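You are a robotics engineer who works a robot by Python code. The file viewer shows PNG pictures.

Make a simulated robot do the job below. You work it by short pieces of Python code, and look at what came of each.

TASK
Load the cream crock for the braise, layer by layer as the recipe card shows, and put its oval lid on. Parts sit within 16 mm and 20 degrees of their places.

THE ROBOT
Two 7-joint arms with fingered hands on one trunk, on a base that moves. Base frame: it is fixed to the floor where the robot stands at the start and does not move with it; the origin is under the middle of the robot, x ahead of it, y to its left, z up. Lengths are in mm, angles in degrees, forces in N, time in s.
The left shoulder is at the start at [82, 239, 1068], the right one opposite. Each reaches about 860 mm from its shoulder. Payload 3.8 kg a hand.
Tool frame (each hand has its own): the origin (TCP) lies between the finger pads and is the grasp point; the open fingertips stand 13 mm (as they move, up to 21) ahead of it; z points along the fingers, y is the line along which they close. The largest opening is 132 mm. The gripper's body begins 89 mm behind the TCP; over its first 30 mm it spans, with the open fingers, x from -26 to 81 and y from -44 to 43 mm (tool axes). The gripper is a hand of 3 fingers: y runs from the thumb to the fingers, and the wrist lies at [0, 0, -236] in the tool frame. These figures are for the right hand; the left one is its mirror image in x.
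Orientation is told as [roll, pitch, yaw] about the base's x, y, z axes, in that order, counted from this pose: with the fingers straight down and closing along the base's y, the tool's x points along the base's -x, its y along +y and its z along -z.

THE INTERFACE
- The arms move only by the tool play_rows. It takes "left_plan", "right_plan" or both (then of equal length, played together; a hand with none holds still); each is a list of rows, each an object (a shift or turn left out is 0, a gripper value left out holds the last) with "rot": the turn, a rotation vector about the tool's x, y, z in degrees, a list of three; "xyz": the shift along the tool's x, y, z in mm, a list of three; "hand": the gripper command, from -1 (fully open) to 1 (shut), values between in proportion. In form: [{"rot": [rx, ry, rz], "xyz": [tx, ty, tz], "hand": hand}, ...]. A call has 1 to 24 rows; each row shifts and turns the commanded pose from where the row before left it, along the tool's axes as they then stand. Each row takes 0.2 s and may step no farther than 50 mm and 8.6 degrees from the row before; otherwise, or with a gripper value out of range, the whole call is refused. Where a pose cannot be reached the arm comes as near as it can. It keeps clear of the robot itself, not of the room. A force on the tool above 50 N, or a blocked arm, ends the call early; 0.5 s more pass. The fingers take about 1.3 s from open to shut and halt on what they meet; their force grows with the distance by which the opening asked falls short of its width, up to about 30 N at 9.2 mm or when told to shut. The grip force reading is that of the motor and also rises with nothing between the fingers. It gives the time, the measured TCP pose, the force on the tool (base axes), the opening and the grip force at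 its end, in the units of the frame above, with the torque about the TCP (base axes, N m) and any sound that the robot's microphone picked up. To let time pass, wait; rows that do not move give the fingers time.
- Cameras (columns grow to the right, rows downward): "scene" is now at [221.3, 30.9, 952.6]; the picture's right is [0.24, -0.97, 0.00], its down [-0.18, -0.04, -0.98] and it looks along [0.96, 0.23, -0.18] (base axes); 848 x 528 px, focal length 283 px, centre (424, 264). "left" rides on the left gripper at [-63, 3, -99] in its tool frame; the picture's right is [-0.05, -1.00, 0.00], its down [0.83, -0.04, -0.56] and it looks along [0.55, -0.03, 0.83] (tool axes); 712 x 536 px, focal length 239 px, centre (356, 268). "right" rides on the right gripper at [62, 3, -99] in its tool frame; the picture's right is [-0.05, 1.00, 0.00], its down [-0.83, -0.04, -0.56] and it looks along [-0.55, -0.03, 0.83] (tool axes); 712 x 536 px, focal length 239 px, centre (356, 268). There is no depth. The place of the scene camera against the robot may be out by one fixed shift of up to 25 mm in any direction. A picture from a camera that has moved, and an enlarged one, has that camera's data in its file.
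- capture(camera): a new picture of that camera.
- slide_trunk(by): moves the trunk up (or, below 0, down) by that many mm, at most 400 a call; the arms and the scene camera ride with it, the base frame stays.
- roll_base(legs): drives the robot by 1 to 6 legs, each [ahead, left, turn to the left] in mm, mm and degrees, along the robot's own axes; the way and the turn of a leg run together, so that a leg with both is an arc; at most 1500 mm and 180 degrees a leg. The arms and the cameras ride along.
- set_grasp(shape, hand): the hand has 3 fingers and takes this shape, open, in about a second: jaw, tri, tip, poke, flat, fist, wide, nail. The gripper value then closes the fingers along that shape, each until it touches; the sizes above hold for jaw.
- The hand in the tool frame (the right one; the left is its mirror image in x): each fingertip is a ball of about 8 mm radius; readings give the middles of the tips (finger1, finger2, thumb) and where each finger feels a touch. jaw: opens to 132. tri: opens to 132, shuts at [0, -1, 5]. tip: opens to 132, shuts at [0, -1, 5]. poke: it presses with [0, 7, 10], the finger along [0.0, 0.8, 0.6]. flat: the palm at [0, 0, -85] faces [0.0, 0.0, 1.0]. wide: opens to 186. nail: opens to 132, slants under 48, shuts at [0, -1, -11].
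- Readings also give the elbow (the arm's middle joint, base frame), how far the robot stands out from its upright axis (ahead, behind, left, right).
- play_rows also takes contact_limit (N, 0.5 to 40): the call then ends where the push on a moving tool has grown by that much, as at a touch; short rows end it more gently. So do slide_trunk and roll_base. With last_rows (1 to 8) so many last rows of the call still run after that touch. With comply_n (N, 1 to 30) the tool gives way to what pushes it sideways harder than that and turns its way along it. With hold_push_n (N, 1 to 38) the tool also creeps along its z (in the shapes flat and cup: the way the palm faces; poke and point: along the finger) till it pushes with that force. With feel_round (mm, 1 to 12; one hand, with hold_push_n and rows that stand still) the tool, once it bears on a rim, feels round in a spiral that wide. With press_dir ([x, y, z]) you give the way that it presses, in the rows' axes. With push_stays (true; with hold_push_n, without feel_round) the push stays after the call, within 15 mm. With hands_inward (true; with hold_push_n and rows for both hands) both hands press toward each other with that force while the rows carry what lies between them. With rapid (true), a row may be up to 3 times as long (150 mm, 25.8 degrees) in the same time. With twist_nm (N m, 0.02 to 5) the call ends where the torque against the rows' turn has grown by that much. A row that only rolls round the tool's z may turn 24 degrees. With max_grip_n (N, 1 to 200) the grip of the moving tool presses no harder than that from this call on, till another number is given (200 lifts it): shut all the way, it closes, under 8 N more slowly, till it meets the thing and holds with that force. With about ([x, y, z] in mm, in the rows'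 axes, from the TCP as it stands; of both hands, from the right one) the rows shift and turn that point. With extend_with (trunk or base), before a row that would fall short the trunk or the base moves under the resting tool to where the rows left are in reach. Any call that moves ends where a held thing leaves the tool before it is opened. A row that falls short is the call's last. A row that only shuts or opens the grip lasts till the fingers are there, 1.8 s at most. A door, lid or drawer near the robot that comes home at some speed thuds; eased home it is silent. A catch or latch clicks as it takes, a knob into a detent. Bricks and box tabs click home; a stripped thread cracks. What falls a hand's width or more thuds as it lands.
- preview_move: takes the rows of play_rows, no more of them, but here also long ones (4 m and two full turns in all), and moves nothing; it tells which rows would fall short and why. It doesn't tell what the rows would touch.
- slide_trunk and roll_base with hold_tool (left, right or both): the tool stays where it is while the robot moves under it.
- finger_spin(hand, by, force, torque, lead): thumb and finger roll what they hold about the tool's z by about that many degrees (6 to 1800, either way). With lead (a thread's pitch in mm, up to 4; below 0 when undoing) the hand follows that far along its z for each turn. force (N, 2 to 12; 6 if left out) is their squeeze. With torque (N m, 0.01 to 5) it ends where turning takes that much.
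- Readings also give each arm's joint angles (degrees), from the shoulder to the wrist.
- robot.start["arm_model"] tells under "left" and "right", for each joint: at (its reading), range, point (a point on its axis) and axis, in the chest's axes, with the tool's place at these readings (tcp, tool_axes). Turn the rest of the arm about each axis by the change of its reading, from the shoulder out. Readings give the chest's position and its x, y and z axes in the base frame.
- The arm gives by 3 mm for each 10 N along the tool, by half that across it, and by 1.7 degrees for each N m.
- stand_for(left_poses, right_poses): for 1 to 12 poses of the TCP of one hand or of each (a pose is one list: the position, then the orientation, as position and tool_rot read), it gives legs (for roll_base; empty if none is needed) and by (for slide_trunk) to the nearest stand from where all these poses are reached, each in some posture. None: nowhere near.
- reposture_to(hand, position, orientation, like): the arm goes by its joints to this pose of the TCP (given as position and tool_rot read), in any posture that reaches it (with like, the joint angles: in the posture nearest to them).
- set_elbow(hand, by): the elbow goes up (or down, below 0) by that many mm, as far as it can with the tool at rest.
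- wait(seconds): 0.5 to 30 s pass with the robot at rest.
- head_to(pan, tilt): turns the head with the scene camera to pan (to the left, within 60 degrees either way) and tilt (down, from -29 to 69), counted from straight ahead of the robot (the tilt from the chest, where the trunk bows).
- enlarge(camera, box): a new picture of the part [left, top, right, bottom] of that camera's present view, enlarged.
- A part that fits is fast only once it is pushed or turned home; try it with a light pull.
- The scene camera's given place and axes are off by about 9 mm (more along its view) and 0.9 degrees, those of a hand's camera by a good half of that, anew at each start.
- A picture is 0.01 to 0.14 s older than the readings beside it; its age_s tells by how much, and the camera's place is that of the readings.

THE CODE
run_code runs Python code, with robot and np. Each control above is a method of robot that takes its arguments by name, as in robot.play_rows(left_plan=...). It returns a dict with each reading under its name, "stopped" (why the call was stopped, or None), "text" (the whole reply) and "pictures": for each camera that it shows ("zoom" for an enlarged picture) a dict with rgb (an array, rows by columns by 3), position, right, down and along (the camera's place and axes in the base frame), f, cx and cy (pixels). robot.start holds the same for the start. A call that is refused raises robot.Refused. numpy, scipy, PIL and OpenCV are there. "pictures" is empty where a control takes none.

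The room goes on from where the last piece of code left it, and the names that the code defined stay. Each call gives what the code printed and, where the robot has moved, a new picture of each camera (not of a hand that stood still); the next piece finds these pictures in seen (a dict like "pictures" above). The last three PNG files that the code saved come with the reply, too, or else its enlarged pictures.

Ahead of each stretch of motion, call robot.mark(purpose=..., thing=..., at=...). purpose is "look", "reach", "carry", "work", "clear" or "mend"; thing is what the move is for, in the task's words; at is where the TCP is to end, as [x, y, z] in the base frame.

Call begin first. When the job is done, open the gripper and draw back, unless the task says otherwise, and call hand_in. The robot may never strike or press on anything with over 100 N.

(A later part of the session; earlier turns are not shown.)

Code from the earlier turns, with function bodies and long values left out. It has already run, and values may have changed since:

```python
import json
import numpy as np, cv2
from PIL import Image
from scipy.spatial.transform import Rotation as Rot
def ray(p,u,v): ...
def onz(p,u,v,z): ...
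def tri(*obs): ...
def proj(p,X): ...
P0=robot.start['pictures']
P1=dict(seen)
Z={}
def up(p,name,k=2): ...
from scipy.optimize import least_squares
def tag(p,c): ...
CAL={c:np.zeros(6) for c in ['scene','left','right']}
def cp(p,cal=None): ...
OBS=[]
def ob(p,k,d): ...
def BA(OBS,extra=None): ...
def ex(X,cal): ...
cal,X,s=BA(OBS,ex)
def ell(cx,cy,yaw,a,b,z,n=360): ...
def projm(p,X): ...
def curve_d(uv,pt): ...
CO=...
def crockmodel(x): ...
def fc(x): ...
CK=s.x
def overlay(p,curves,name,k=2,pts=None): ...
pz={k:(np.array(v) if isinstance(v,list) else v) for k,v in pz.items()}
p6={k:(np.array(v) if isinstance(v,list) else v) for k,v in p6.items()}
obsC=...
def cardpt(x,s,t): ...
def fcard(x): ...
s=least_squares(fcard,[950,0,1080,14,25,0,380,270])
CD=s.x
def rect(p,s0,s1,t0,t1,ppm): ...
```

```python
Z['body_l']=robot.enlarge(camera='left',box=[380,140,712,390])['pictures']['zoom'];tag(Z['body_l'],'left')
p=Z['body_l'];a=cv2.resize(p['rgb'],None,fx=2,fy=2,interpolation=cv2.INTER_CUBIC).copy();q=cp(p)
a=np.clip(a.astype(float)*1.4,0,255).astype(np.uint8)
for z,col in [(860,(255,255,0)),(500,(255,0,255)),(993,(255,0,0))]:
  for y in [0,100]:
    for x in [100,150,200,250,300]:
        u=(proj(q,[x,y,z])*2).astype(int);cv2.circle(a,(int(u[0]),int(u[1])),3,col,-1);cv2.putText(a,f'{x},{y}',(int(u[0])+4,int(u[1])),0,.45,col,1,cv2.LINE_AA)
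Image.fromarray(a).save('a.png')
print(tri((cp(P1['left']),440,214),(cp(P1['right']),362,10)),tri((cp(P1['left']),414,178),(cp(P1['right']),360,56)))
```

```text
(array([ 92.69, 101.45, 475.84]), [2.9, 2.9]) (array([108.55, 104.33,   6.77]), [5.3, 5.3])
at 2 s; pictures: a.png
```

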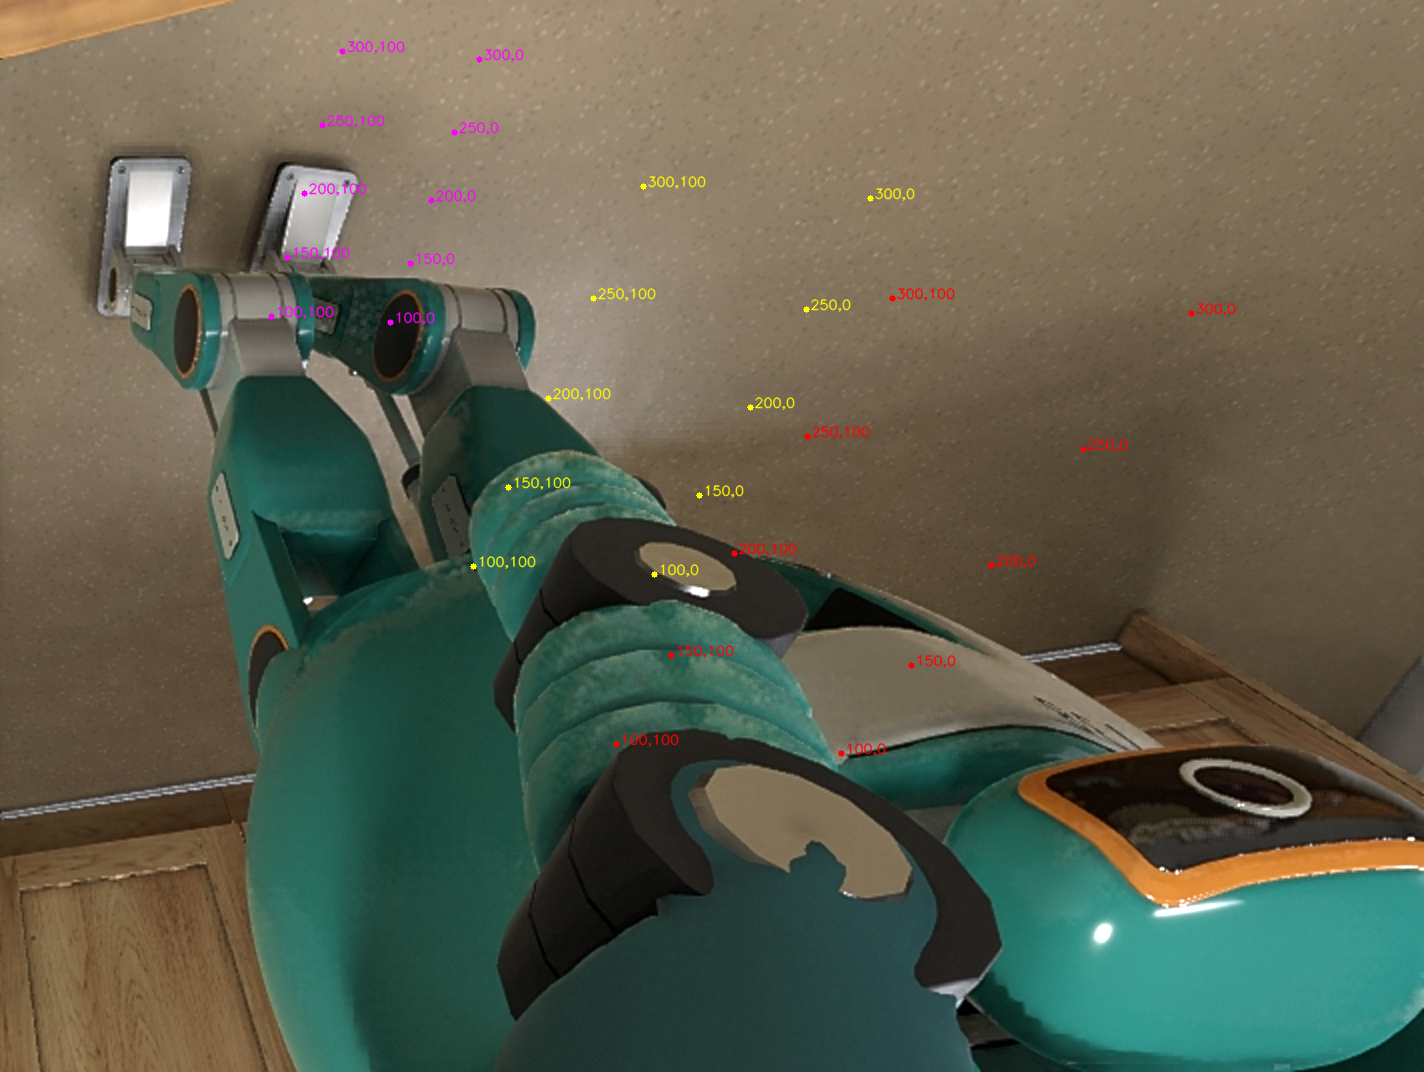

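```python
YC=14.5
def toC(P):
    c,s=np.cos(np.radians(YC)),np.sin(np.radians(YC));return np.array([c*P[0]+s*P[1],-s*P[0]+c*P[1]])
def pz_(p,k,u,v,z): return onz(cp(p),u/k,v/k,z)
br,bl,bs=Z['board_r'],Z['board_l'],Z['board_s2']
def seg(a,b):
    m=(a+b)/2;d=b-a;return m,np.degrees(np.arctan2(d[1],d[0]))%180,np.linalg.norm(d[:2])
IT={}
IT['car1']=seg(pz_(br,2,903,700,880),pz_(br,2,1345,603,880))
IT['car2']=seg(pz_(br,2,853,795,880),pz_(br,2,1270,702,880))
IT['cel2']=seg(pz_(bl,2,490,87,886),pz_(bl,2,128,221,886))
IT['cel1']=seg(pz_(bs,2,1188,428,888),pz_(bs,2,1398,219,888))
IT['rib1']=seg(pz_(bl,2,920,205,893),pz_(bl,2,597,280,893))
IT['rib2']=seg(pz_(bs,2,850,565,890),pz_(bs,2,75,590,890))
IT['rib3']=seg(pz_(bs,2,1208,290,890),pz_(bs,2,675,315,890))
IT['rib4']=seg(pz_(br,2,815,900,890),pz_(br,2,1155,845,890))
IT['herb']=seg(pz_(P0['right'],2,1238,587,879),pz_(P0['right'],2,1200,663,879))
for n in['apA','apB','apC','onA','onB']: IT[n]=(X[n],None,55)
IT['apD']=(pz_(bs,2,890,226,886),None,55)
IT['tom1']=(pz_(bs,2,968,450,878),None,50);IT['tom2']=(pz_(bs,2,1205,262,878),None,50)
IT['tom3']=(pz_(bl,2,530,349,878),None,50);IT['tom4']=(pz_(br,2,1278,494,878),None,50)
for n,(m,a,l) in IT.items(): print(n,m,toC(m),a,l)
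print('knob',tri((cp(P0['scene']),711,230),(cp(P1['scene']),702.5,321)), 'edge',toC(X['cNL']))
ls=Z['lid_s'];pts=[(80,90),(150,90),(250,105),(500,172),(700,250),(820,322),(800,445),(600,397),(400,338),(200,250),(90,178)]
def fl(x):
    uv=projm(cp(ls),ell(x[0],x[1],x[2],x[3],x[4],868));return np.r_[[curve_d(uv,np.array(q,float)) for q in pts],(x[3]-155)/3,(x[4]-115)/3]
s=least_squares(fl,[640,-300,90,155,115]);LID=s.x;print(LID,s.fun.std(),toC(LID))
```

```text
car1 [564.03 674.61 880.  ] [714.97 511.9 ] 103.62841850062938 164.80304518639588
car2 [613.29 677.31 880.  ] [763.34 502.18] 104.79350824844022 164.10914605574825
cel2 [456.56 635.89 886.  ] [601.23 501.32] 106.91739238085108 159.6755960120294
cel1 [688.9  350.88 888.  ] [754.81 167.22] 14.610528887256894 161.26232072950697
rib1 [438.65 459.57 893.  ] [539.74 335.11] 103.04208744873785 132.69090202271647
rib2 [512.28 420.49 890.  ] [601.24 278.83] 106.49551211675535 147.24743100816175
rib3 [667.03 448.75 890.  ] [758.14 267.45] 110.48529034946296 138.41529012978896
rib4 [675.7  669.93 890.  ] [821.92 479.41] 100.36618453114755 144.98979217820838
herb [663.57 558.53 879.  ] [782.28 374.59] 9.889845619106431 106.02582516961455
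apA [446.24 327.53 886.79] [514.04 205.37] None 55
apB [564.45 502.05 886.72] [672.18 344.73] None 55
apC [381.74 642.63 886.49] [530.48 526.58] None 55
onA [546.39 299.52 892.25] [603.98 153.17] None 55
onB [519.79 618.56 892.25] [658.11 468.71] None 55
apD [732.07 529.13 886.  ] [841.24 328.98] None 55
tom1 [608.02 390.3  878.  ] [686.37 225.64] None 50
tom2 [743.03 424.09 878.  ] [825.55 224.54] None 50
tom3 [398.73 559.89 878.  ] [526.21 442.23] None 50
tom4 [495.42 696.37 878.  ] [654.   550.14] None 50
knob (array([ 729.2 , -298.87,  912.44]), [0.1, 0.1]) edge [413.74 600.67]
[ 713.31 -289.71  106.78  151.56  105.6 ] 2.460959913338627 [ 618.06 -459.08]
at 2 s; pictures: none, as the robot has not moved
```

```python
AM=robot.start['arm_model']
R0=np.diag([-1.,1,-1])
def rpy2R(r): return Rot.from_euler('xyz',r,degrees=True).as_matrix()@R0
def R2rpy(R): return Rot.from_matrix(R@R0).as_euler('xyz',degrees=True)
def fk(h,q,chest):
    m=AM[h];R=np.eye(3);t=np.zeros(3);pts=[]
    for i in range(7):
        ax=np.array(m['axis'][i]);ax=ax/np.linalg.norm(ax);p=np.array(m['point'][i]);pts.append(R@p+t)
        Ri=Rot.from_rotvec(ax*np.radians(q[i]-m['at'][i])).as_matrix()
        t=t+R@(p-Ri@p);R=R@Ri
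    cpos,cR=chest
    return cpos+cR@(R@np.array(m['tcp'])+t),cR@R@np.array(m['tool_axes']).T,[cpos+cR@p for p in pts]
def chest_of(r): return np.array(r['chest position']),np.array(r['chest axes']).T
st=robot.wait(seconds=0.5) if False else None
ch1=(np.array([-15.6,0.4,1182.0]),np.array([[0.9923,-0.0002,-0.1239],[0.0001,1,-0.0003],[0.1239,0.0002,0.9923]]).T)
qL=[2.7,132.7,16.9,92.5,-46.6,96.4,-76.0];qR=[115.7,22.6,-51.6,77.2,105.8,-115.0,-3.2]
for h,q in(('left',qL),('right',qR)):
    p,R,pts=fk(h,q,ch1);print(p,R2rpy(R),np.array(pts))
print('knee P0',tri((cp(P0['left']),449,220),(cp(P0['right']),364,12)))
# shelf front edges below the counter, from the two right pictures
for uv0,uv1 in [((240,193.5),(247,190)),((497,96),(487,100))]:
    x,e=tri((cp(P0['right']),*uv0),(cp(P1['right']),*uv1));print(x,toC(x),e)
def U(u,v,z):
    y=np.radians(CK[2]);return np.array([CK[0]+v*np.cos(y)-u*np.sin(y),CK[1]+v*np.sin(y)+u*np.cos(y),z])
def pose(P,yaw): return list(map(float,P))+[0,0,yaw]
for nm,ps in dict(crock=[pose(U(0,54,890),106),pose(U(-100,0,890),106),pose(U(0,0,1050),106)],
   both=[pose(U(0,54,890),106),pose(U(-100,0,890),106),pose(U(0,0,1050),106),pose(IT['car2'][0],105),pose(IT['apC'][0],105),pose(IT['apA'][0],105)],
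   all=[pose(U(0,54,890),106),pose(U(-100,0,890),106),pose(U(0,0,1050),106),pose(IT['car2'][0],105),pose(IT['rib4'][0],105),pose(IT['apA'][0],105)]).items():
    r=robot.stand_for(left_poses=ps);print(nm,r['text'])
```

```text
[ 343.54  422.71 1216.97] [-0.17  0.24 -0.14] [[   4.26  174.3  1179.47]
 [   5.22  243.31 1179.37]
 [  11.43  314.42 1244.67]
 [  54.46  474.09 1400.95]
 [ 149.4   472.46 1431.38]
 [ 344.56  423.42 1453.28]
 [ 344.36  423.28 1398.27]]
[ 367.89   69.58 1216.45] [-0.1   0.51  0.04] [[   4.23 -173.5  1179.57]
 [  25.94 -233.85 1205.06]
 [ 117.24 -230.23 1236.52]
 [ 325.76 -194.59 1320.67]
 [ 359.21 -113.29 1367.72]
 [ 370.1    69.98 1452.79]
 [ 369.52   69.9  1397.74]]
knee P0 (array([119.42, 106.94, 474.12]), [7.8, 7.8])
[ 717.24 -682.59 -327.04] [ 523.49 -840.43] [0.2, 0.2]
[287.96 715.81 -96.13] [458.02 620.91] [1.4, 1.4]
crock legs: [[75.0, -75.0, 0.0], [0.0, 0.0, -15.0]]
by: -100.0
both legs: [[75.0, 75.0, 0.0], [0.0, 0.0, -30.0]]
by: -200.0
all legs: [[0.0, 375.0, 0.0], [0.0, 0.0, -90.0]]
by: -200.0
at 2 s; pictures: scene
```

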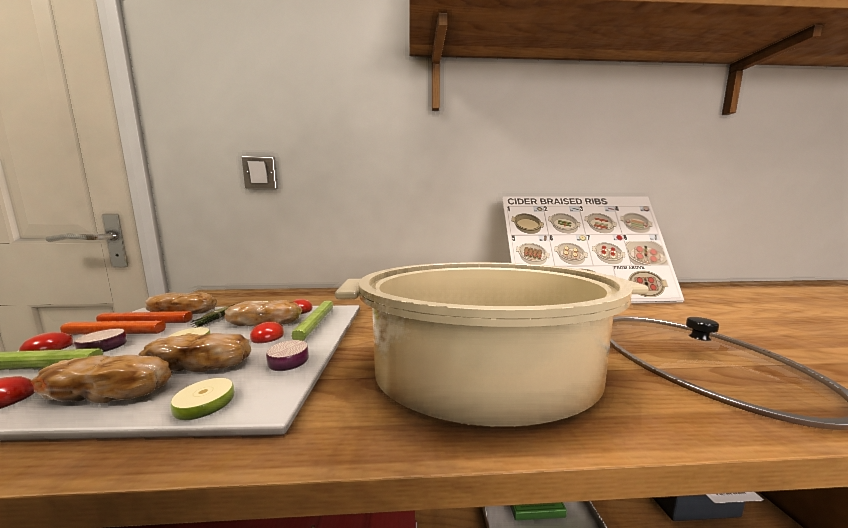

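```python
def chest_for(xc,yc,hd,dz=0):
    c,s=np.cos(np.radians(YC)),np.sin(np.radians(YC));o=np.array([c*xc-s*yc,s*xc+c*yc,0])
    f=-dz/107;Rz=Rot.from_euler('z',hd,degrees=True).as_matrix()
    return o+Rz@np.array([-14.5+58.3*f,0,1182+dz]),Rz@Rot.from_euler('y',7.1+19.7*f,degrees=True).as_matrix()
def ik(h,P,R,chest,q0,w=0.02):
    lo,hi=np.array(AM[h]['range']).T;q0=np.clip(q0,lo+1.1,hi-1.1)
    def f(q):
        p,Rq,_=fk(h,q,chest);return np.r_[p-P,np.degrees(Rot.from_matrix(Rq@R.T).as_rotvec())*3,w*(q-q0)]
    s=least_squares(f,q0,bounds=(lo+1,hi-1),max_nfev=60);return s.x,np.linalg.norm(s.fun[:6])
tg={n:(np.r_[v[0][:2],886],105 if n not in('cel1','herb') else 195) for n,v in IT.items()}
tg.update(carF=(U(0,56,885),106),onR=(U(-100,0,885),106),ribR=(U(-88,0,910),196),tomRF=(U(-54,34,950),196),over=(U(-88,0,1060),196))
def wd(st):
    ch=chest_for(*st);S=ch[0]+ch[1]@np.array([45,232,0]);return {n:int(np.linalg.norm(P+[0,0,236]-S)) for n,(P,y) in tg.items()}
for st in [(200,0,14.5,0),(200,0,0,0),(200,40,0,0),(200,40,-10,0),(190,40,0,-50),(190,60,-10,-50)]:
    print(st,wd(st))
ch=chest_for(200,40,0,0)
for n,(P,y) in tg.items():
    q,e=ik('left',P,rpy2R([0,0,y]),ch,np.array([90,50,-30,60,-70,90,60.]));print(n,q.round(),round(e,1))
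```

```text
(200, 0, 14.5, 0) {'car1': 562, 'car2': 600, 'cel2': 461, 'cel1': 531, 'rib1': 330, 'rib2': 377, 'rib3': 531, 'rib4': 643, 'herb': 572, 'apA': 290, 'apB': 459, 'apC': 424, 'onA': 385, 'onB': 492, 'apD': 621, 'tom1': 459, 'tom2': 597, 'tom3': 367, 'tom4': 532, 'carF': 553, 'onR': 589, 'ribR': 577, 'tomRF': 573, 'over': 589}
(200, 0, 0, 0) {'car1': 522, 'car2': 557, 'cel2': 427, 'cel1': 473, 'rib1': 283, 'rib2': 324, 'rib3': 476, 'rib4': 598, 'herb': 522, 'apA': 233, 'apB': 409, 'apC': 397, 'onA': 327, 'onB': 451, 'apD': 567, 'tom1': 402, 'tom2': 541, 'tom3': 332, 'tom4': 498, 'carF': 501, 'onR': 543, 'ribR': 531, 'tomRF': 523, 'over': 543}
(200, 40, 0, 0) {'car1': 500, 'car2': 538, 'cel2': 401, 'cel1': 479, 'rib1': 269, 'rib2': 319, 'rib3': 474, 'rib4': 581, 'herb': 511, 'apA': 238, 'apB': 398, 'apC': 367, 'onA': 337, 'onB': 430, 'apD': 561, 'tom1': 404, 'tom2': 541, 'tom3': 307, 'tom4': 472, 'carF': 529, 'onR': 576, 'ribR': 564, 'tomRF': 554, 'over': 576}
(200, 40, -10, 0) {'car1': 480, 'car2': 515, 'cel2': 386, 'cel1': 440, 'rib1': 242, 'rib2': 285, 'rib3': 438, 'rib4': 556, 'herb': 481, 'apA': 200, 'apB': 368, 'apC': 358, 'onA': 298, 'onB': 409, 'apD': 528, 'tom1': 367, 'tom2': 505, 'tom3': 292, 'tom4': 457, 'carF': 491, 'onR': 541, 'ribR': 529, 'tomRF': 517, 'over': 541}
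(190, 40, 0, -50) {'car1': 488, 'car2': 525, 'cel2': 390, 'cel1': 460, 'rib1': 252, 'rib2': 300, 'rib3': 456, 'rib4': 567, 'herb': 495, 'apA': 216, 'apB': 381, 'apC': 358, 'onA': 317, 'onB': 417, 'apD': 544, 'tom1': 384, 'tom2': 523, 'tom3': 294, 'tom4': 462, 'carF': 511, 'onR': 560, 'ribR': 550, 'tomRF': 544, 'over': 577}
(190, 60, -10, -50) {'car1': 460, 'car2': 496, 'cel2': 366, 'cel1': 425, 'rib1': 220, 'rib2': 265, 'rib3': 421, 'rib4': 537, 'herb': 462, 'apA': 181, 'apB': 348, 'apC': 339, 'onA': 283, 'onB': 389, 'apD': 510, 'tom1': 349, 'tom2': 489, 'tom3': 271, 'tom4': 437, 'carF': 486, 'onR': 540, 'ribR': 530, 'tomRF': 521, 'over': 558}
car1 [ 42.  95. -53.  83. -80.  71.  15.] 0.0
car2 [ 47.  85. -49.  71. -87.  79.  12.] 0.0
cel2 [ 50. 115. -76. 111. -77.  53.  21.] 0.0
cel1 [  63.   55.  -51.   89. -104.   94.  147.] 0.0
rib1 [ 47. 106. -62. 139. -97.  62.  65.] 0.0
rib2 [ 46.  87. -50. 128. -97.  79.  68.] 0.0
rib3 [ 60.  69. -53.  90. -98.  87.  48.] 0.0
rib4 [ 59.  73. -52.  52. -93.  84.   6.] 0.0
herb [ 55.  75. -49.  79. -95.  85. 120.] 0.0
apA [  30.   60.  -28.  143. -109.  109.   86.] 0.2
apB [ 47.  89. -51. 110. -92.  76.  48.] 0.0
apC [ 55. 125. -91. 119. -77.  46.  16.] 0.0
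onA [  58.   63.  -54.  123. -103.   92.   84.] 0.0
onB [ 45. 104. -63. 103. -80.  63.  26.] 0.0
apD [ 66.  63. -55.  61. -97.  86.  26.] 0.0
tom1 [ 57.  71. -52. 109. -99.  87.  63.] 0.0
tom2 [ 70.  56. -58.  68. -99.  88.  40.] 0.0
tom3 [ 52. 122. -81. 132. -88.  49.  39.] 0.0
tom4 [ 45. 108. -69.  92. -71.  59.   9.] 0.0
carF [  84.   18.  -68.   72. -103.   90.   85.] 0.0
onR [  92.   -1.  -70.   52. -102.   88.   86.] 0.0
ribR [  79.   -6.  -43.   58. -131.  106.  171.] 0.0
tomRF [  83.    2.  -44.   63. -123.  108.  171.] 0.0
over [126.  10. -99.  56. -51.  80. 171.] 0.1
at 2 s; pictures: none, as the robot has not moved
```

```python
robot.mark(purpose="reach",thing="celery stick",at=[526,498,1218])
r=robot.roll_base(legs=[[182,75,0]])
print(r['text']);ST=r
```

```text
t: 7.9
left_position: [497.2, 486.7, 1220.2]
left_tool_rot: [-0.1, -0.1, -0.2]
left_ft_force: [1.3, -0.3, 0.5]
left_torque: [0.02, 0.02, 0.04]
left_gripper_width: 132.1
left_grip_force: 0.1
left_shape: jaw
left_fingertips: [[-11.8, 74.2, 5.4], [11.9, 74.3, 5.1], [-0.5, -76.0, 3.9]]
left_joint angles: [3.2, 132.5, 16.8, 92.6, -46.8, 96.5, -75.8]
left_elbow: [207.2, 541.0, 1402.6]
right_position: [521.8, 135.1, 1220.1]
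right_tool_rot: [-0.2, 0.1, -0.2]
right_ft_force: [0.9, 0.1, -1.3]
right_torque: [0.02, -0.03, 0.0]
right_gripper_width: 132.0
right_grip_force: 0.0
right_shape: jaw
right_fingertips: [[12.1, 74.5, 4.8], [-11.7, 74.0, 4.4], [0.4, -74.6, 3.6]]
right_joint angles: [115.9, 22.7, -51.6, 77.2, 105.8, -115.1, -3.2]
right_elbow: [480.5, -131.9, 1322.6]
trunk travel left (down, up): [-481.0, 0.0]
robot x, y, heading: [159.7, 66.5, -0.1]
stands out: [428.0, 280.0, 549.0, 303.0]
chest position: [137.8, 64.9, 1184.4]
chest axes: [[0.9926, -0.0025, -0.1217], [0.0025, 1.0, 0.0], [0.1217, -0.0003, 0.9926]]
head pan, tilt: [13.7, 10.5]
stops so far: 1
stopped in leg 1: the robot was blocked (the scanner: something stands in the base's way); the commanded pose is now the measured one
at 8 s; pictures: scene, right, left
```

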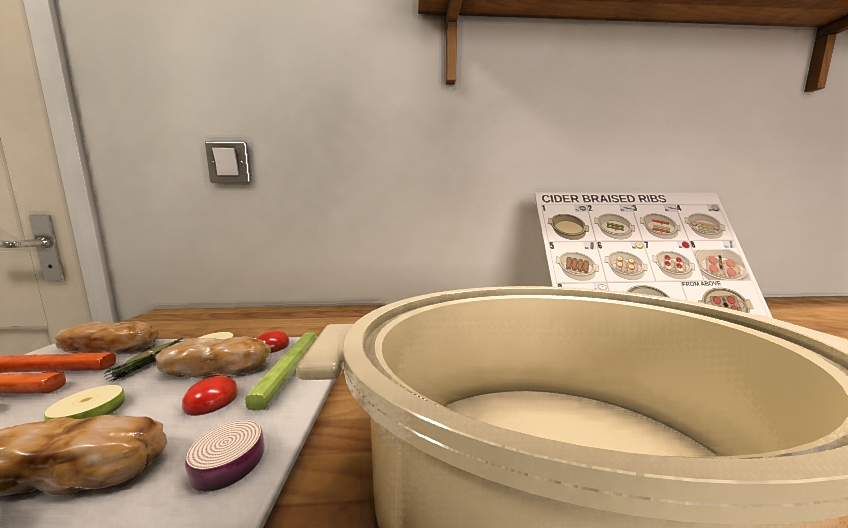

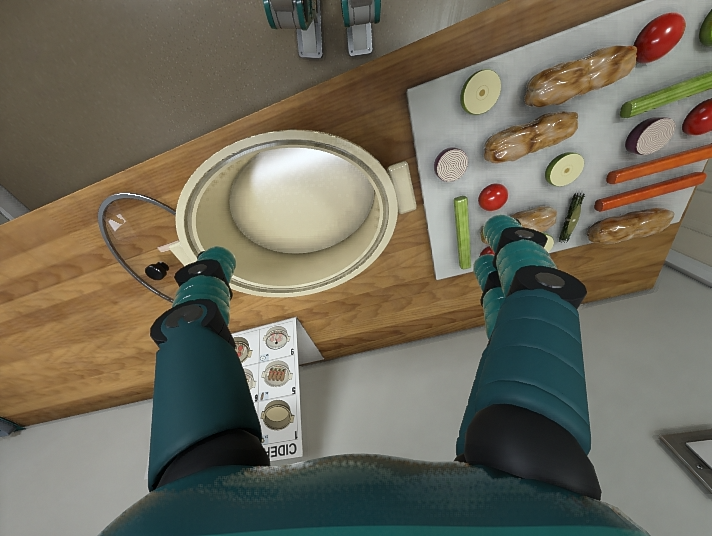

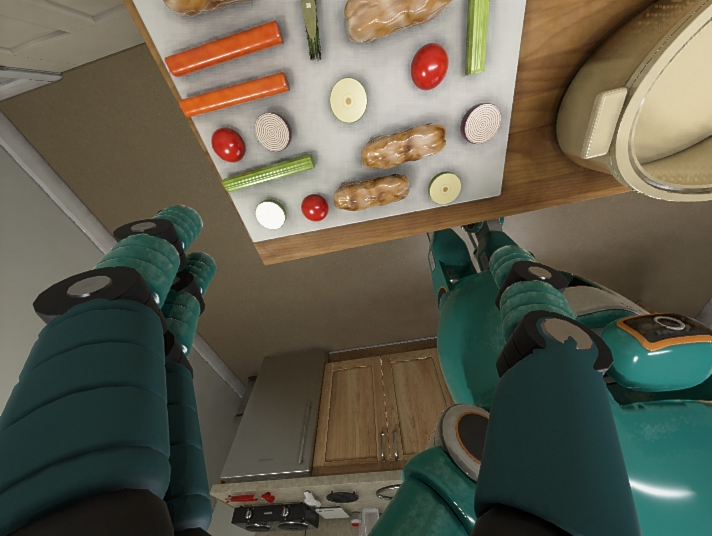

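```python
def getseen():
    return {c:tag(dict(p),c) for c,p in seen.items() if c in('scene','left','right')}
def zoom(c,box): return tag(robot.enlarge(camera=c,box=[int(b) for b in box])['pictures']['zoom'],c)
P2=getseen()
Z['l2']=zoom('left',[150,0,530,286]);Z['r2']=zoom('right',[395,50,712,289]);Z['r2c']=zoom('right',[90,105,425,357])
Z['l2c']=zoom('left',[445,0,712,210]);Z['s2']=zoom('scene',[0,300,350,518]);Z['s2c']=zoom('scene',[290,200,848,528])
# refine disc centres by template: brown core of the apples, ring centre of the onions
def core(p,P,rad=6):
    q=cp(p);u,v=proj(q,P);sc=p['f']/((P-q['position'])@q['along']);R=int(rad*sc*1.6)+2
    u0,v0=int(u),int(v);h,w=p['rgb'].shape[:2]
    if not(R<u0<w-R and R<v0<h-R): return None
    a=p['rgb'][v0-R:v0+R+1,u0-R:u0+R+1].astype(float).sum(2);m=np.clip((np.median(a)-a)-0.5*(np.median(a)-a.min()),0,None)
    yy,xx=np.mgrid[-R:R+1,-R:R+1];return u0+(m*xx).sum()/m.sum()+.5,v0+(m*yy).sum()/m.sum()+.5
for k in['l2','r2','s2']:
    for n in['apA','apB','apC']:
        print(k,n,proj(cp(Z[k]),X[n]),core(Z[k],X[n]))
up(Z['l2'],'a.png');up(Z['r2'],'b.png');overlay(Z['r2c'],list(crockmodel(CK).values())+[ell(*LID,868)],'c.png',2)
```

```text
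l2 apA [555.07 353.14] (np.float64(553.5116515232496), np.float64(354.9366648850882))
l2 apB [372.49 187.86] (np.float64(371.77781786693606), np.float64(189.58890171741953))
l2 apC [225.89 402.92] (np.float64(227.85526315789474), np.float64(402.5263157894737))
r2 apA [195.38  97.21] (np.float64(196.72787474782913), np.float64(96.2089728971143))
r2 apB [385.59 271.11] (np.float64(386.68371961560206), np.float64(270.464104013567))
r2 apC [767.91 -72.67] None
s2 apA [ 30.41 702.71] None
s2 apB [207.61 242.72] (np.float64(226.38073249664535), np.float64(264.05773936380143))
s2 apC [-1326.46   664.25] None
at 8 s; pictures: a.png, b.png, c.png
```

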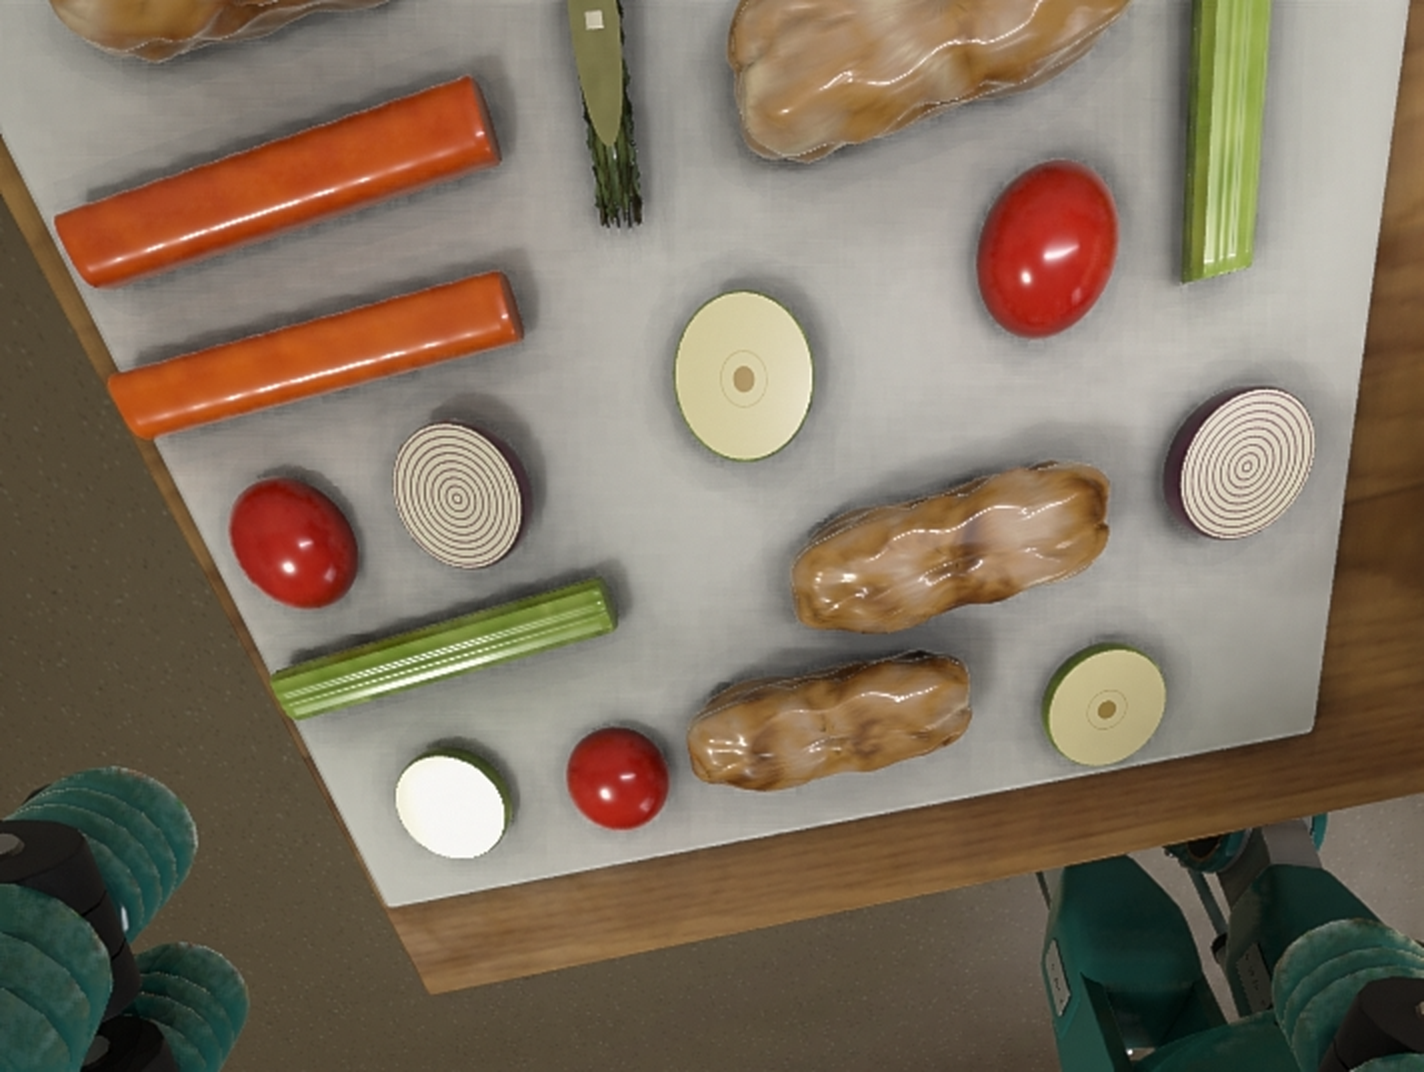

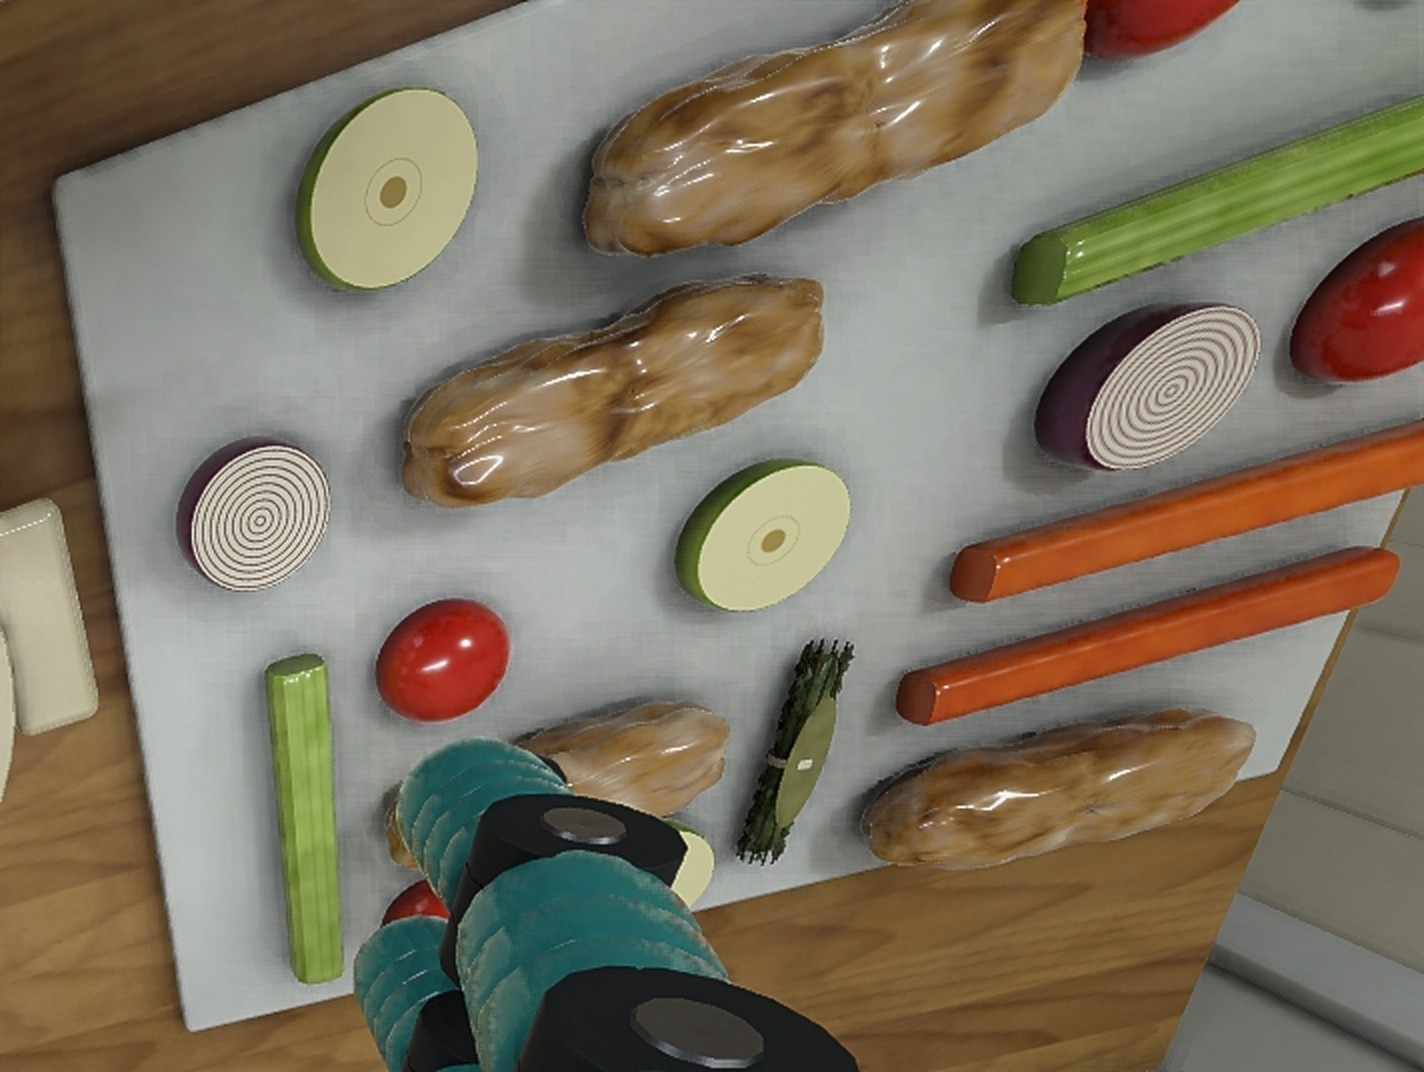

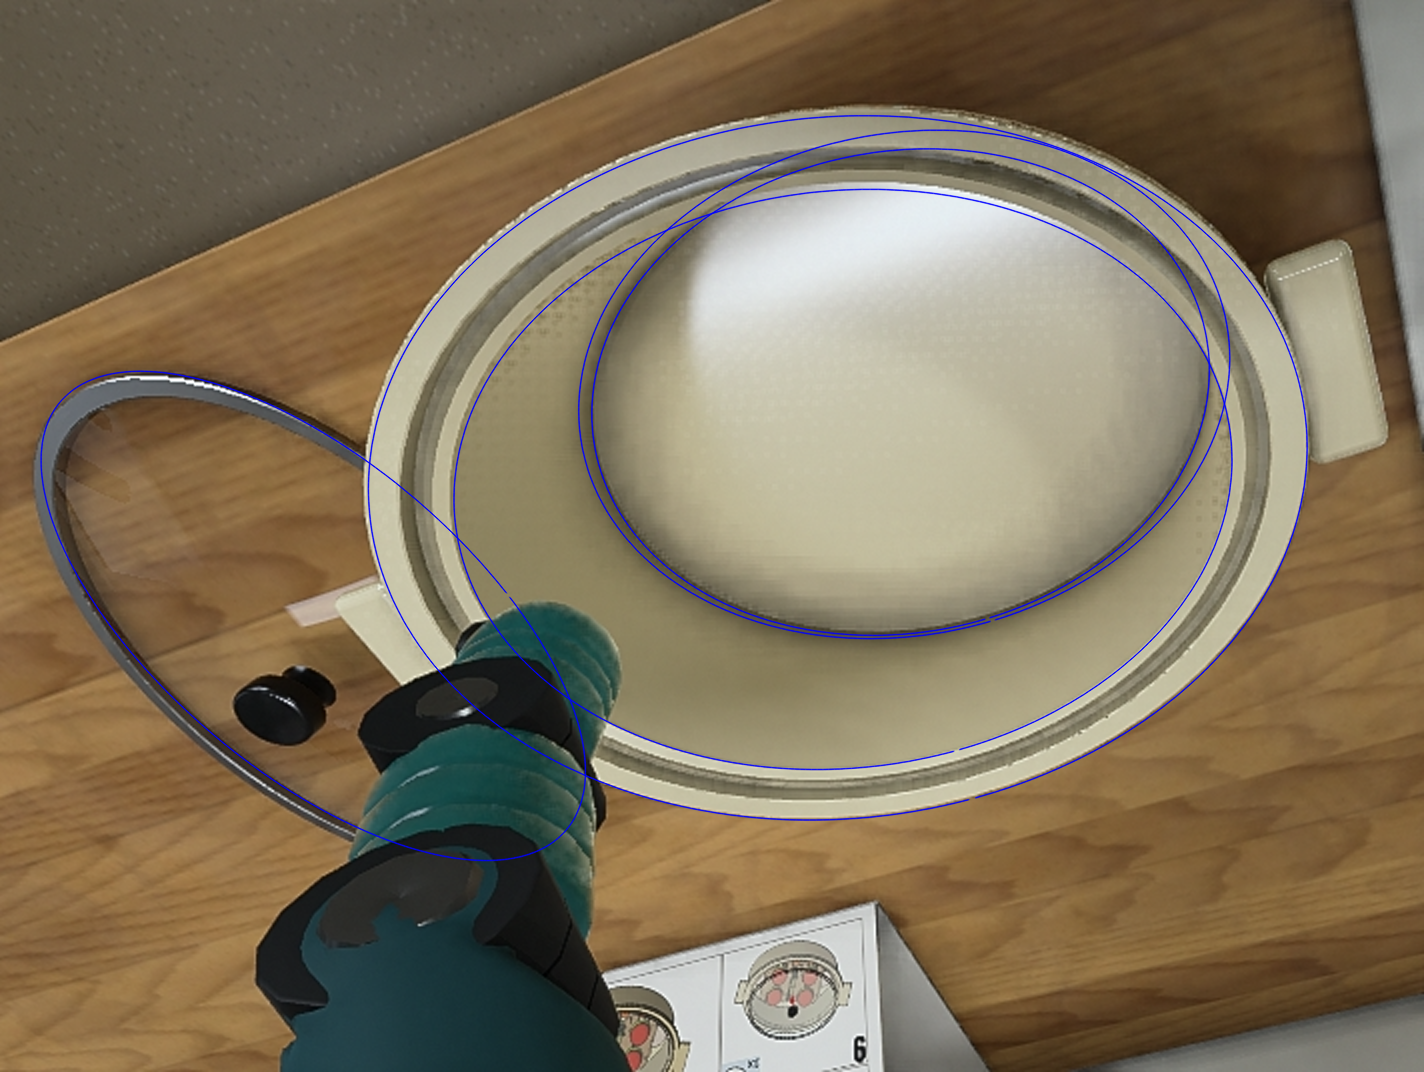

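```python
ob(Z['l2'],2,dict(apA=(1107,710),apB=(743.5,379),onA=(1247,467),onB=(457,498),bNR=(1312,730),bNL=(388,906),cNL=(431,994),herbK=(594,19)))
ob(Z['r2'],2,dict(apA=(393.5,192.5),apB=(773,541),onA=(260,520),onB=(1171,390),bNR=(55,183),bFR=(188,1030),herbK=(805,764)))
cal,X,s=BA(OBS,ex);CAL.update(cal);print(cal);print(X);print(np.abs(s.fun).max(),s.fun.std())
def ortho(p,z,c,w,h,ppm=2,yaw=YC,grid=50):
    # picture as seen from above: up = direction yaw, left = yaw+90; c = centre (base x,y)
    y=np.radians(yaw);e1=np.array([np.cos(y),np.sin(y)]);e2=np.array([-np.sin(y),np.cos(y)])
    W,H=int(w*ppm),int(h*ppm);jj,ii=np.meshgrid(np.arange(W),np.arange(H))
    a=(H/2-ii-.5)/ppm;b=(W/2-jj-.5)/ppm
    XY=np.array(c[:2])+a[...,None]*e1+b[...,None]*e2;Pw=np.c_[XY.reshape(-1,2),np.full(W*H,z)]
    uv=projm(cp(p),Pw).astype(np.float32).reshape(H,W,2)
    im=cv2.remap(p['rgb'],uv[...,0]-.5,uv[...,1]-.5,cv2.INTER_CUBIC)
    return im,XY
def gridim(im,ppm,step=20,lab=True):
    im=im.copy();H,W=im.shape[:2];o=im.copy()
    for k in range(-20,21):
        j=int(round(W/2-k*step*ppm));i=int(round(H/2-k*step*ppm));col=(0,0,255) if k==0 else (0,255,255)
        if 0<=j<W: cv2.line(o,(j,0),(j,H),col,1);cv2.putText(im,str(k*step),(j+2,12),0,.38,(0,0,255),1,cv2.LINE_AA);cv2.putText(o,str(k*step),(j+2,12),0,.38,(0,0,255),1,cv2.LINE_AA)
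        if 0<=i<H: cv2.line(o,(0,i),(W,i),col,1);cv2.putText(im,str(k*step),(2,i-2),0,.38,(0,0,255),1,cv2.LINE_AA);cv2.putText(o,str(k*step),(2,i-2),0,.38,(0,0,255),1,cv2.LINE_AA)
    return cv2.addWeighted(im,.6,o,.4,0)
def fromC(xc,yc):
    c,s=np.cos(np.radians(YC)),np.sin(np.radians(YC));return np.array([c*xc-s*yc,s*xc+c*yc])
cB=fromC(670,350)
a,_=ortho(Z['l2'],882,cB,520,400,1.6);b,_=ortho(Z['r2'],882,cB,520,400,1.6)
Image.fromarray(np.hstack([gridim(a,1.6,50),gridim(b,1.6,50)])).save('a.png')
```

```text
{'scene': array([ 4.21, 14.56, -7.4 ,  0.27,  0.27,  0.35]), 'left': array([ 0.75, -0.96, 10.3 , -0.25,  0.16, -0.45]), 'right': array([ 1.18,  2.64, -6.5 ,  0.05,  0.54, -0.24])}
{'apA': array([445.17, 327.7 , 886.43]), 'apB': array([561.94, 501.96, 886.31]), 'apC': array([378.71, 640.69, 886.16]), 'bFR': array([801.25, 315.45, 869.9 ]), 'bNL': array([312.42, 688.46, 869.42]), 'bNR': array([437.01, 218.  , 869.77]), 'cNL': array([249.34, 678.3 , 860.23]), 'herbK': array([655.29, 554.18, 888.92]), 'onA': array([544.48, 299.53, 892.36]), 'onB': array([515.68, 616.52, 892.5 ])}
4.048719043705282 0.8103107643843432
at 8 s; pictures: a.png
```

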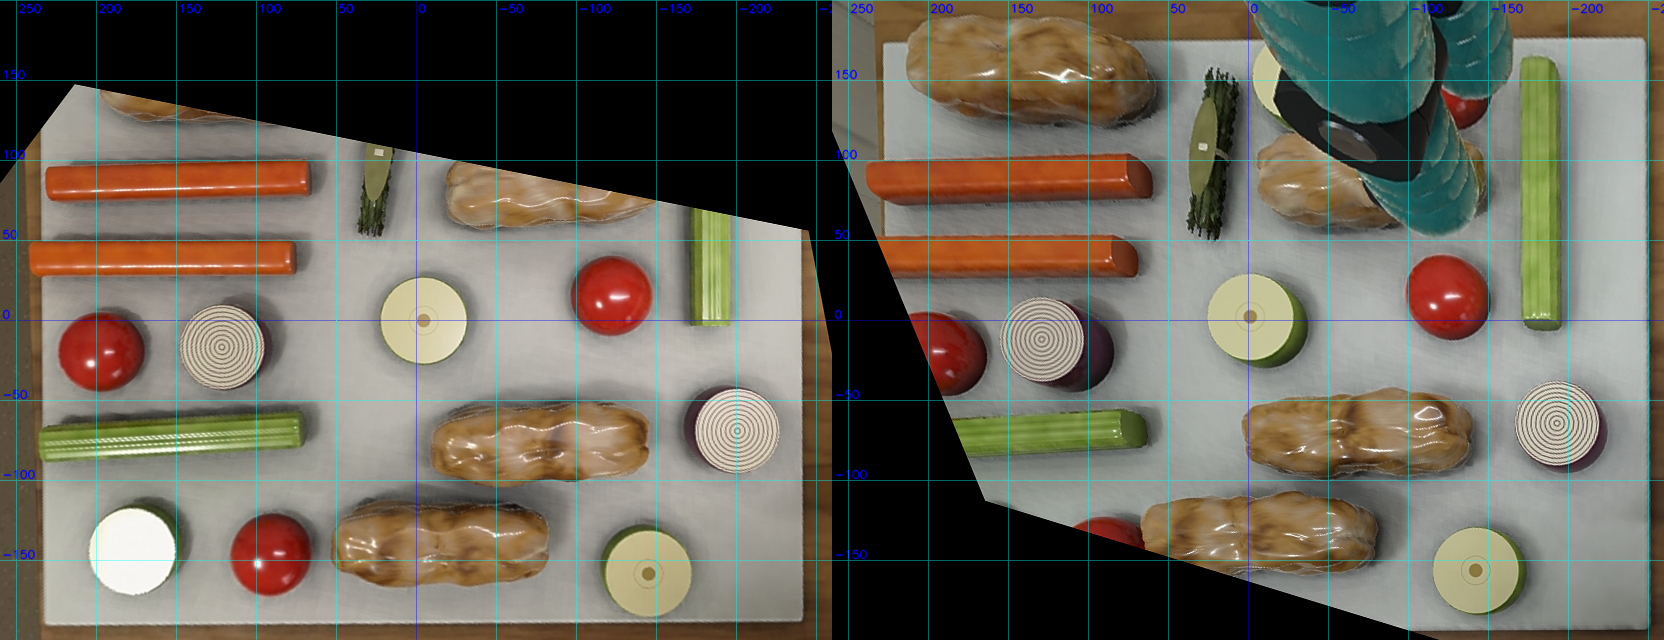

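```python
from scipy.spatial.transform import Slerp
def cur(h): return np.array(ST[h+'_position'],float),rpy2R(ST[h+'_tool_rot'])
def Ry(yaw,ty=0,tx=0):
    # fingers down at this yaw, then tilted about the tool's y and x
    return rpy2R([0,0,yaw])@Rot.from_euler('YX',[ty,tx],degrees=True).as_matrix()
def hv(w): return float(np.clip(1-w/66,-1,1))
def densify(P0,R0_,wps,rnd=40):
    # wps: list of (P,R); returns dense poses with rounded corners
    Ps=[np.array(P0,float)]+[np.array(w[0],float) for w in wps];Rs=[R0_]+[w[1] for w in wps]
    DP=[];DQ=[]
    for i in range(len(wps)):
        rv=Rot.from_matrix(Rs[i].T@Rs[i+1]).as_rotvec()
        n=max(2,int(max(np.linalg.norm(Ps[i+1]-Ps[i]),np.degrees(np.linalg.norm(rv))*50/8.6)))
        for t in np.linspace(0,1,n,endpoint=False):
            DP.append(Ps[i]+(Ps[i+1]-Ps[i])*t);DQ.append(Rot.from_matrix(Rs[i]@Rot.from_rotvec(rv*t).as_matrix()).as_quat())
    DP.append(Ps[-1]);DQ.append(Rot.from_matrix(Rs[-1]).as_quat());DP=np.array(DP);DQ=np.array(DQ)
    for i in range(1,len(DQ)):
        if DQ[i]@DQ[i-1]<0: DQ[i]*=-1
    N=len(DP);OP=DP.copy();OQ=DQ.copy()
    for i in range(N):
        k=min(rnd,i,N-1-i);OP[i]=DP[i-k:i+k+1].mean(0);OQ[i]=DQ[i-k:i+k+1].mean(0)
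    return OP,Rot.from_quat(OQ)
def sample(OP,OR,n=None,v=47,ease=2.0):
    d=np.maximum(np.linalg.norm(np.diff(OP,axis=0),axis=1),np.degrees((OR[:-1].inv()*OR[1:]).magnitude())*50/8.6);s=np.r_[0,np.cumsum(d)];Lp=s[-1]
    def prof(n):
        w=np.minimum(1,np.minimum(np.arange(1,n+1),np.arange(n,0,-1))/(ease+.5));return np.cumsum(w)/w.sum(),Lp/w.sum()*w.max()
    if n is None:
        n=1
        while prof(n)[1]>v: n+=1
    f,_=prof(n);out=[]
    for t in f*Lp:
        i=min(np.searchsorted(s,t,side='right')-1,len(d)-1);a=0 if d[i]==0 else min(1,(t-s[i])/d[i])
        out.append((OP[i]+(OP[i+1]-OP[i])*a,(OR[i]*Rot.from_rotvec((OR[i].inv()*OR[i+1]).as_rotvec()*a)).as_matrix()))
    return out
def torows(P,R,poses,hands=None):
    rows=[]
    for i,(P2_,R2) in enumerate(poses):
        row=dict(xyz=[round(float(x),3) for x in R.T@(P2_-P)],rot=[round(float(x),3) for x in np.degrees(Rot.from_matrix(R.T@R2).as_rotvec())])
        if hands is not None and hands[i] is not None: row['hand']=hands[i]
        rows.append(row);P,R=P2_,R2
    return rows
def plan(h,wps,w=None,wfrom=0,n=None,v=47,rnd=40,ease=2.0,start=None):
    P,R=start or cur(h);ps=sample(*densify(P,R,wps,rnd),n=n,v=v,ease=ease)
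    hands=None if w is None else [hv(w) if i>=wfrom else None for i in range(len(ps))]
    return torows(P,R,ps,hands)
def toU(P):
    y=np.radians(CK[2]);d=np.array(P[:2])-CK[:2];return np.array([-d[0]*np.sin(y)+d[1]*np.cos(y),d[0]*np.cos(y)+d[1]*np.sin(y)])
def rep(r,h='left'):
    global ST
    ST={**ST,**{k:v for k,v in r.items() if k not in('pictures',)}}
    print('t',r['t'],'pos',r[h+'_position'],'uv',toU(r[h+'_position']),'rot',r[h+'_tool_rot'],'F',r[h+'_ft_force'],'w',r[h+'_gripper_width'],'g',r[h+'_grip_force'],'q',r[h+'_joint angles'],'stop',r['stopped'])
    known=('t:','left_','right_','trunk travel','robot x','stands out','chest','head pan','stops so far')
    ex_=[l for l in r['text'].split('\n') if not l.startswith(known) or (l.startswith(h) and not any(k in l for k in('position','tool_rot','ft_force','torque','gripper_width','grip_force','shape','joint angles','elbow')))]
    if ex_: print('  ',' | '.join(ex_))
    return r
ch=chest_of(ST)
for P,y in [((620,-270,1150),95),((725,-297,900),106),((605,25,1060),16),((605,25,1060),196),((725,-297,900),16),((605,25,1060),-74)]:
    q,e=ik('right',np.array(P),Ry(y),ch,np.array(ST['right_joint angles']));print(P,y,q.round(),round(e,1))
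cel1=np.r_[fromC(750,167),879]
lw=[(np.r_[cel1[:2]+[-10,10],1060],Ry(14.5)),(np.r_[cel1[:2],975],Ry(14.5))]
rw=[(np.array([620,-270,1150]),Ry(95))]
lp=plan('left',lw,w=44,wfrom=2,n=16);rp=plan('right',rw,n=16)
print(max(np.linalg.norm(x['rot']) for x in rp),max(np.linalg.norm(x['xyz']) for x in rp))
print(robot.preview_move(left_plan=lp,right_plan=rp)['text'])
```

```text
(620, -270, 1150) 95 [  88.   73.  -49.   88.   99. -114. -147.] 0.0
(725, -297, 900) 106 [  79.   60.  -74.   66.   90.  -80. -171.] 9.9
(605, 25, 1060) 16 [  94.   37.  -59.   91.   93. -104.  -33.] 0.0
(605, 25, 1060) 196 [ 99.  40. -67.  91.  98. -98. 147.] 0.0
(725, -297, 900) 16 [ 75.  57. -66.  61.  87. -85. -87.] 0.0
(605, 25, 1060) -74 [  96.   38.  -61.   91.   95. -102.   57.] 0.0
6.6110237482556355 29.35370887979916
left hand would fall short: row 11, 12, 13, 14, 15 (row 11: joint 1, 2 at its end (1 is at the shoulder); short by 24.0 mm and 1.0 degrees; another posture of the arm reaches the last pose; with extend_with the robot looks for a place from which the rows are in reach)
left fingertips at the last pose, as now bent (base frame): [[678.0, 424.0, 970.0], [655.0, 418.0, 970.0], [703.0, 277.0, 971.0]]
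right fingertips at the last pose, as now bent (base frame): [[548.0, -290.0, 1145.0], [546.0, -266.0, 1145.0], [695.0, -265.0, 1146.0]]
at 8 s; pictures: scene
```

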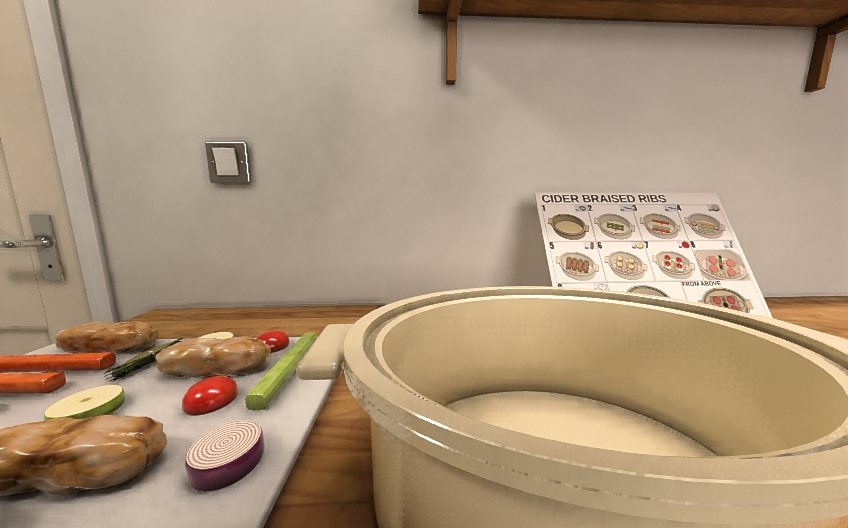

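```python
hov=np.r_[cel1[:2],1000]
q1,e=ik('left',hov,Ry(14.5),ch,np.array([65,55,-55,80,-100,90,-30.]));print(q1,e)
q0=np.array(ST['left_joint angles'])
for t in np.linspace(0,1,9):
    p,R,pts=fk('left',q0+(q1-q0)*t,ch);print(p.round(),R2rpy(R).round(),pts[3].round())
# reach of the hardest poses from this stand
for n,(P,y) in tg.items():
    if n in('rib4','apD','car2','tom2','onR','ribR','carF','tomRF','over','apA','herb'):
        y=y-180 if y>190 else y
        q,e=ik('left',P,Ry(y),ch,np.array([65,55,-55,80,-100,90,30.]));print(n,q.round(),round(e,1))
```

```text
[ 76.42  58.9  -51.65  81.55 -95.19 101.17 -38.19] 0.002495131066712831
[ 498.  487. 1222.] [-0. -0. -0.] [ 207.  539. 1403.]
[ 497.  535. 1202.] [-4. -3.  9.] [ 194.  573. 1364.]
[ 505.  565. 1166.] [-8. -3. 16.] [ 197.  599. 1319.]
[ 523.  573. 1122.] [-11.  -1.  21.] [ 215.  614. 1274.]
[ 550.  559. 1078.] [-13.   2.  23.] [ 247.  617. 1233.]
[ 584.  524. 1040.] [-12.   4.  23.] [ 290.  608. 1201.]
[ 620.  474. 1014.] [-10.   5.  21.] [ 339.  585. 1181.]
[ 655.  414. 1000.] [-6.  4. 18.] [ 389.  549. 1174.]
[ 684.  349. 1000.] [-0. -0. 15.] [ 434.  503. 1181.]
car2 [ 53.  77. -48.  55. -91.  83.   3.] 0.0
rib4 [ 70.  59. -53.  20. -98.  85. -11.] 0.1
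herb [ 60.  71. -52.  66. -95.  85. -68.] 0.0
apA [  47.   78.  -50.  138. -103.   87.   84.] 0.0
apD [  71.   55.  -54.   41. -100.   87.   14.] 0.0
tom2 [  72.   50.  -55.   53. -102.   88.   30.] 0.0
carF [  80.   17.  -60.   66. -110.   94.   77.] 0.0
onR [  88.   -1.  -62.   48. -110.   91.   79.] 0.0
ribR [  90.    4.  -65.   55. -104.   91.   -8.] 0.0
tomRF [  92.   11.  -63.   59. -101.   95.  -10.] 0.0
over [104.   7. -58.  52. -96. 103.  -8.] 0.0
at 8 s; pictures: none, as the robot has not moved
```

```python
robot.mark(purpose="reach",thing="oval lid",at=[620,-270,1150])
rp=plan('right',[(np.array([620,-270,1150]),Ry(82))])
lp=[dict(hand=hv(44)) for _ in rp]
r=rep(robot.play_rows(left_plan=lp,right_plan=rp),'right')
robot.mark(purpose="reach",thing="celery stick",at=list(map(float,hov)))
r=rep(robot.reposture_to(hand='left',position=list(map(float,hov)),orientation=[0,0,14.5],like=list(map(float,q1))))
print(r['left_elbow'],r['chest position'])
```

```text
t 10.8 pos [622.8, -271.0, 1148.7] uv [-289.59  -64.61] rot [0.2, -0.1, 81.9] F [0.0, -0.6, -0.3] w 132.0 g 0.1 q [99.8, 77.2, -67.1, 87.4, 105.9, -106.2, -136.7] stop None
   right_fingertips: [[12.1, 74.5, 4.8], [-11.7, 74.0, 4.4], [0.4, -74.6, 3.6]] | left joints allow a turn about the tool's z of: [100.0, -260.0] | right joints allow a turn about the tool's z of: [310.0, -30.0]
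t 14.0 pos [684.8, 349.4, 1000.1] uv [290.09 164.98] rot [0.2, -0.1, 14.4] F [0.0, -0.1, 0.2] w 44.0 g 0.1 q [76.6, 59.0, -51.8, 81.9, -95.2, 101.2, -38.0] stop None
   left_fingertips: [[-12.1, 30.4, 5.2], [12.5, 30.2, 4.8], [0.1, -31.0, 4.0]]
[433.1, 503.3, 1180.1] [138.5, 67.1, 1183.9]
at 14 s; pictures: scene, right, left
```

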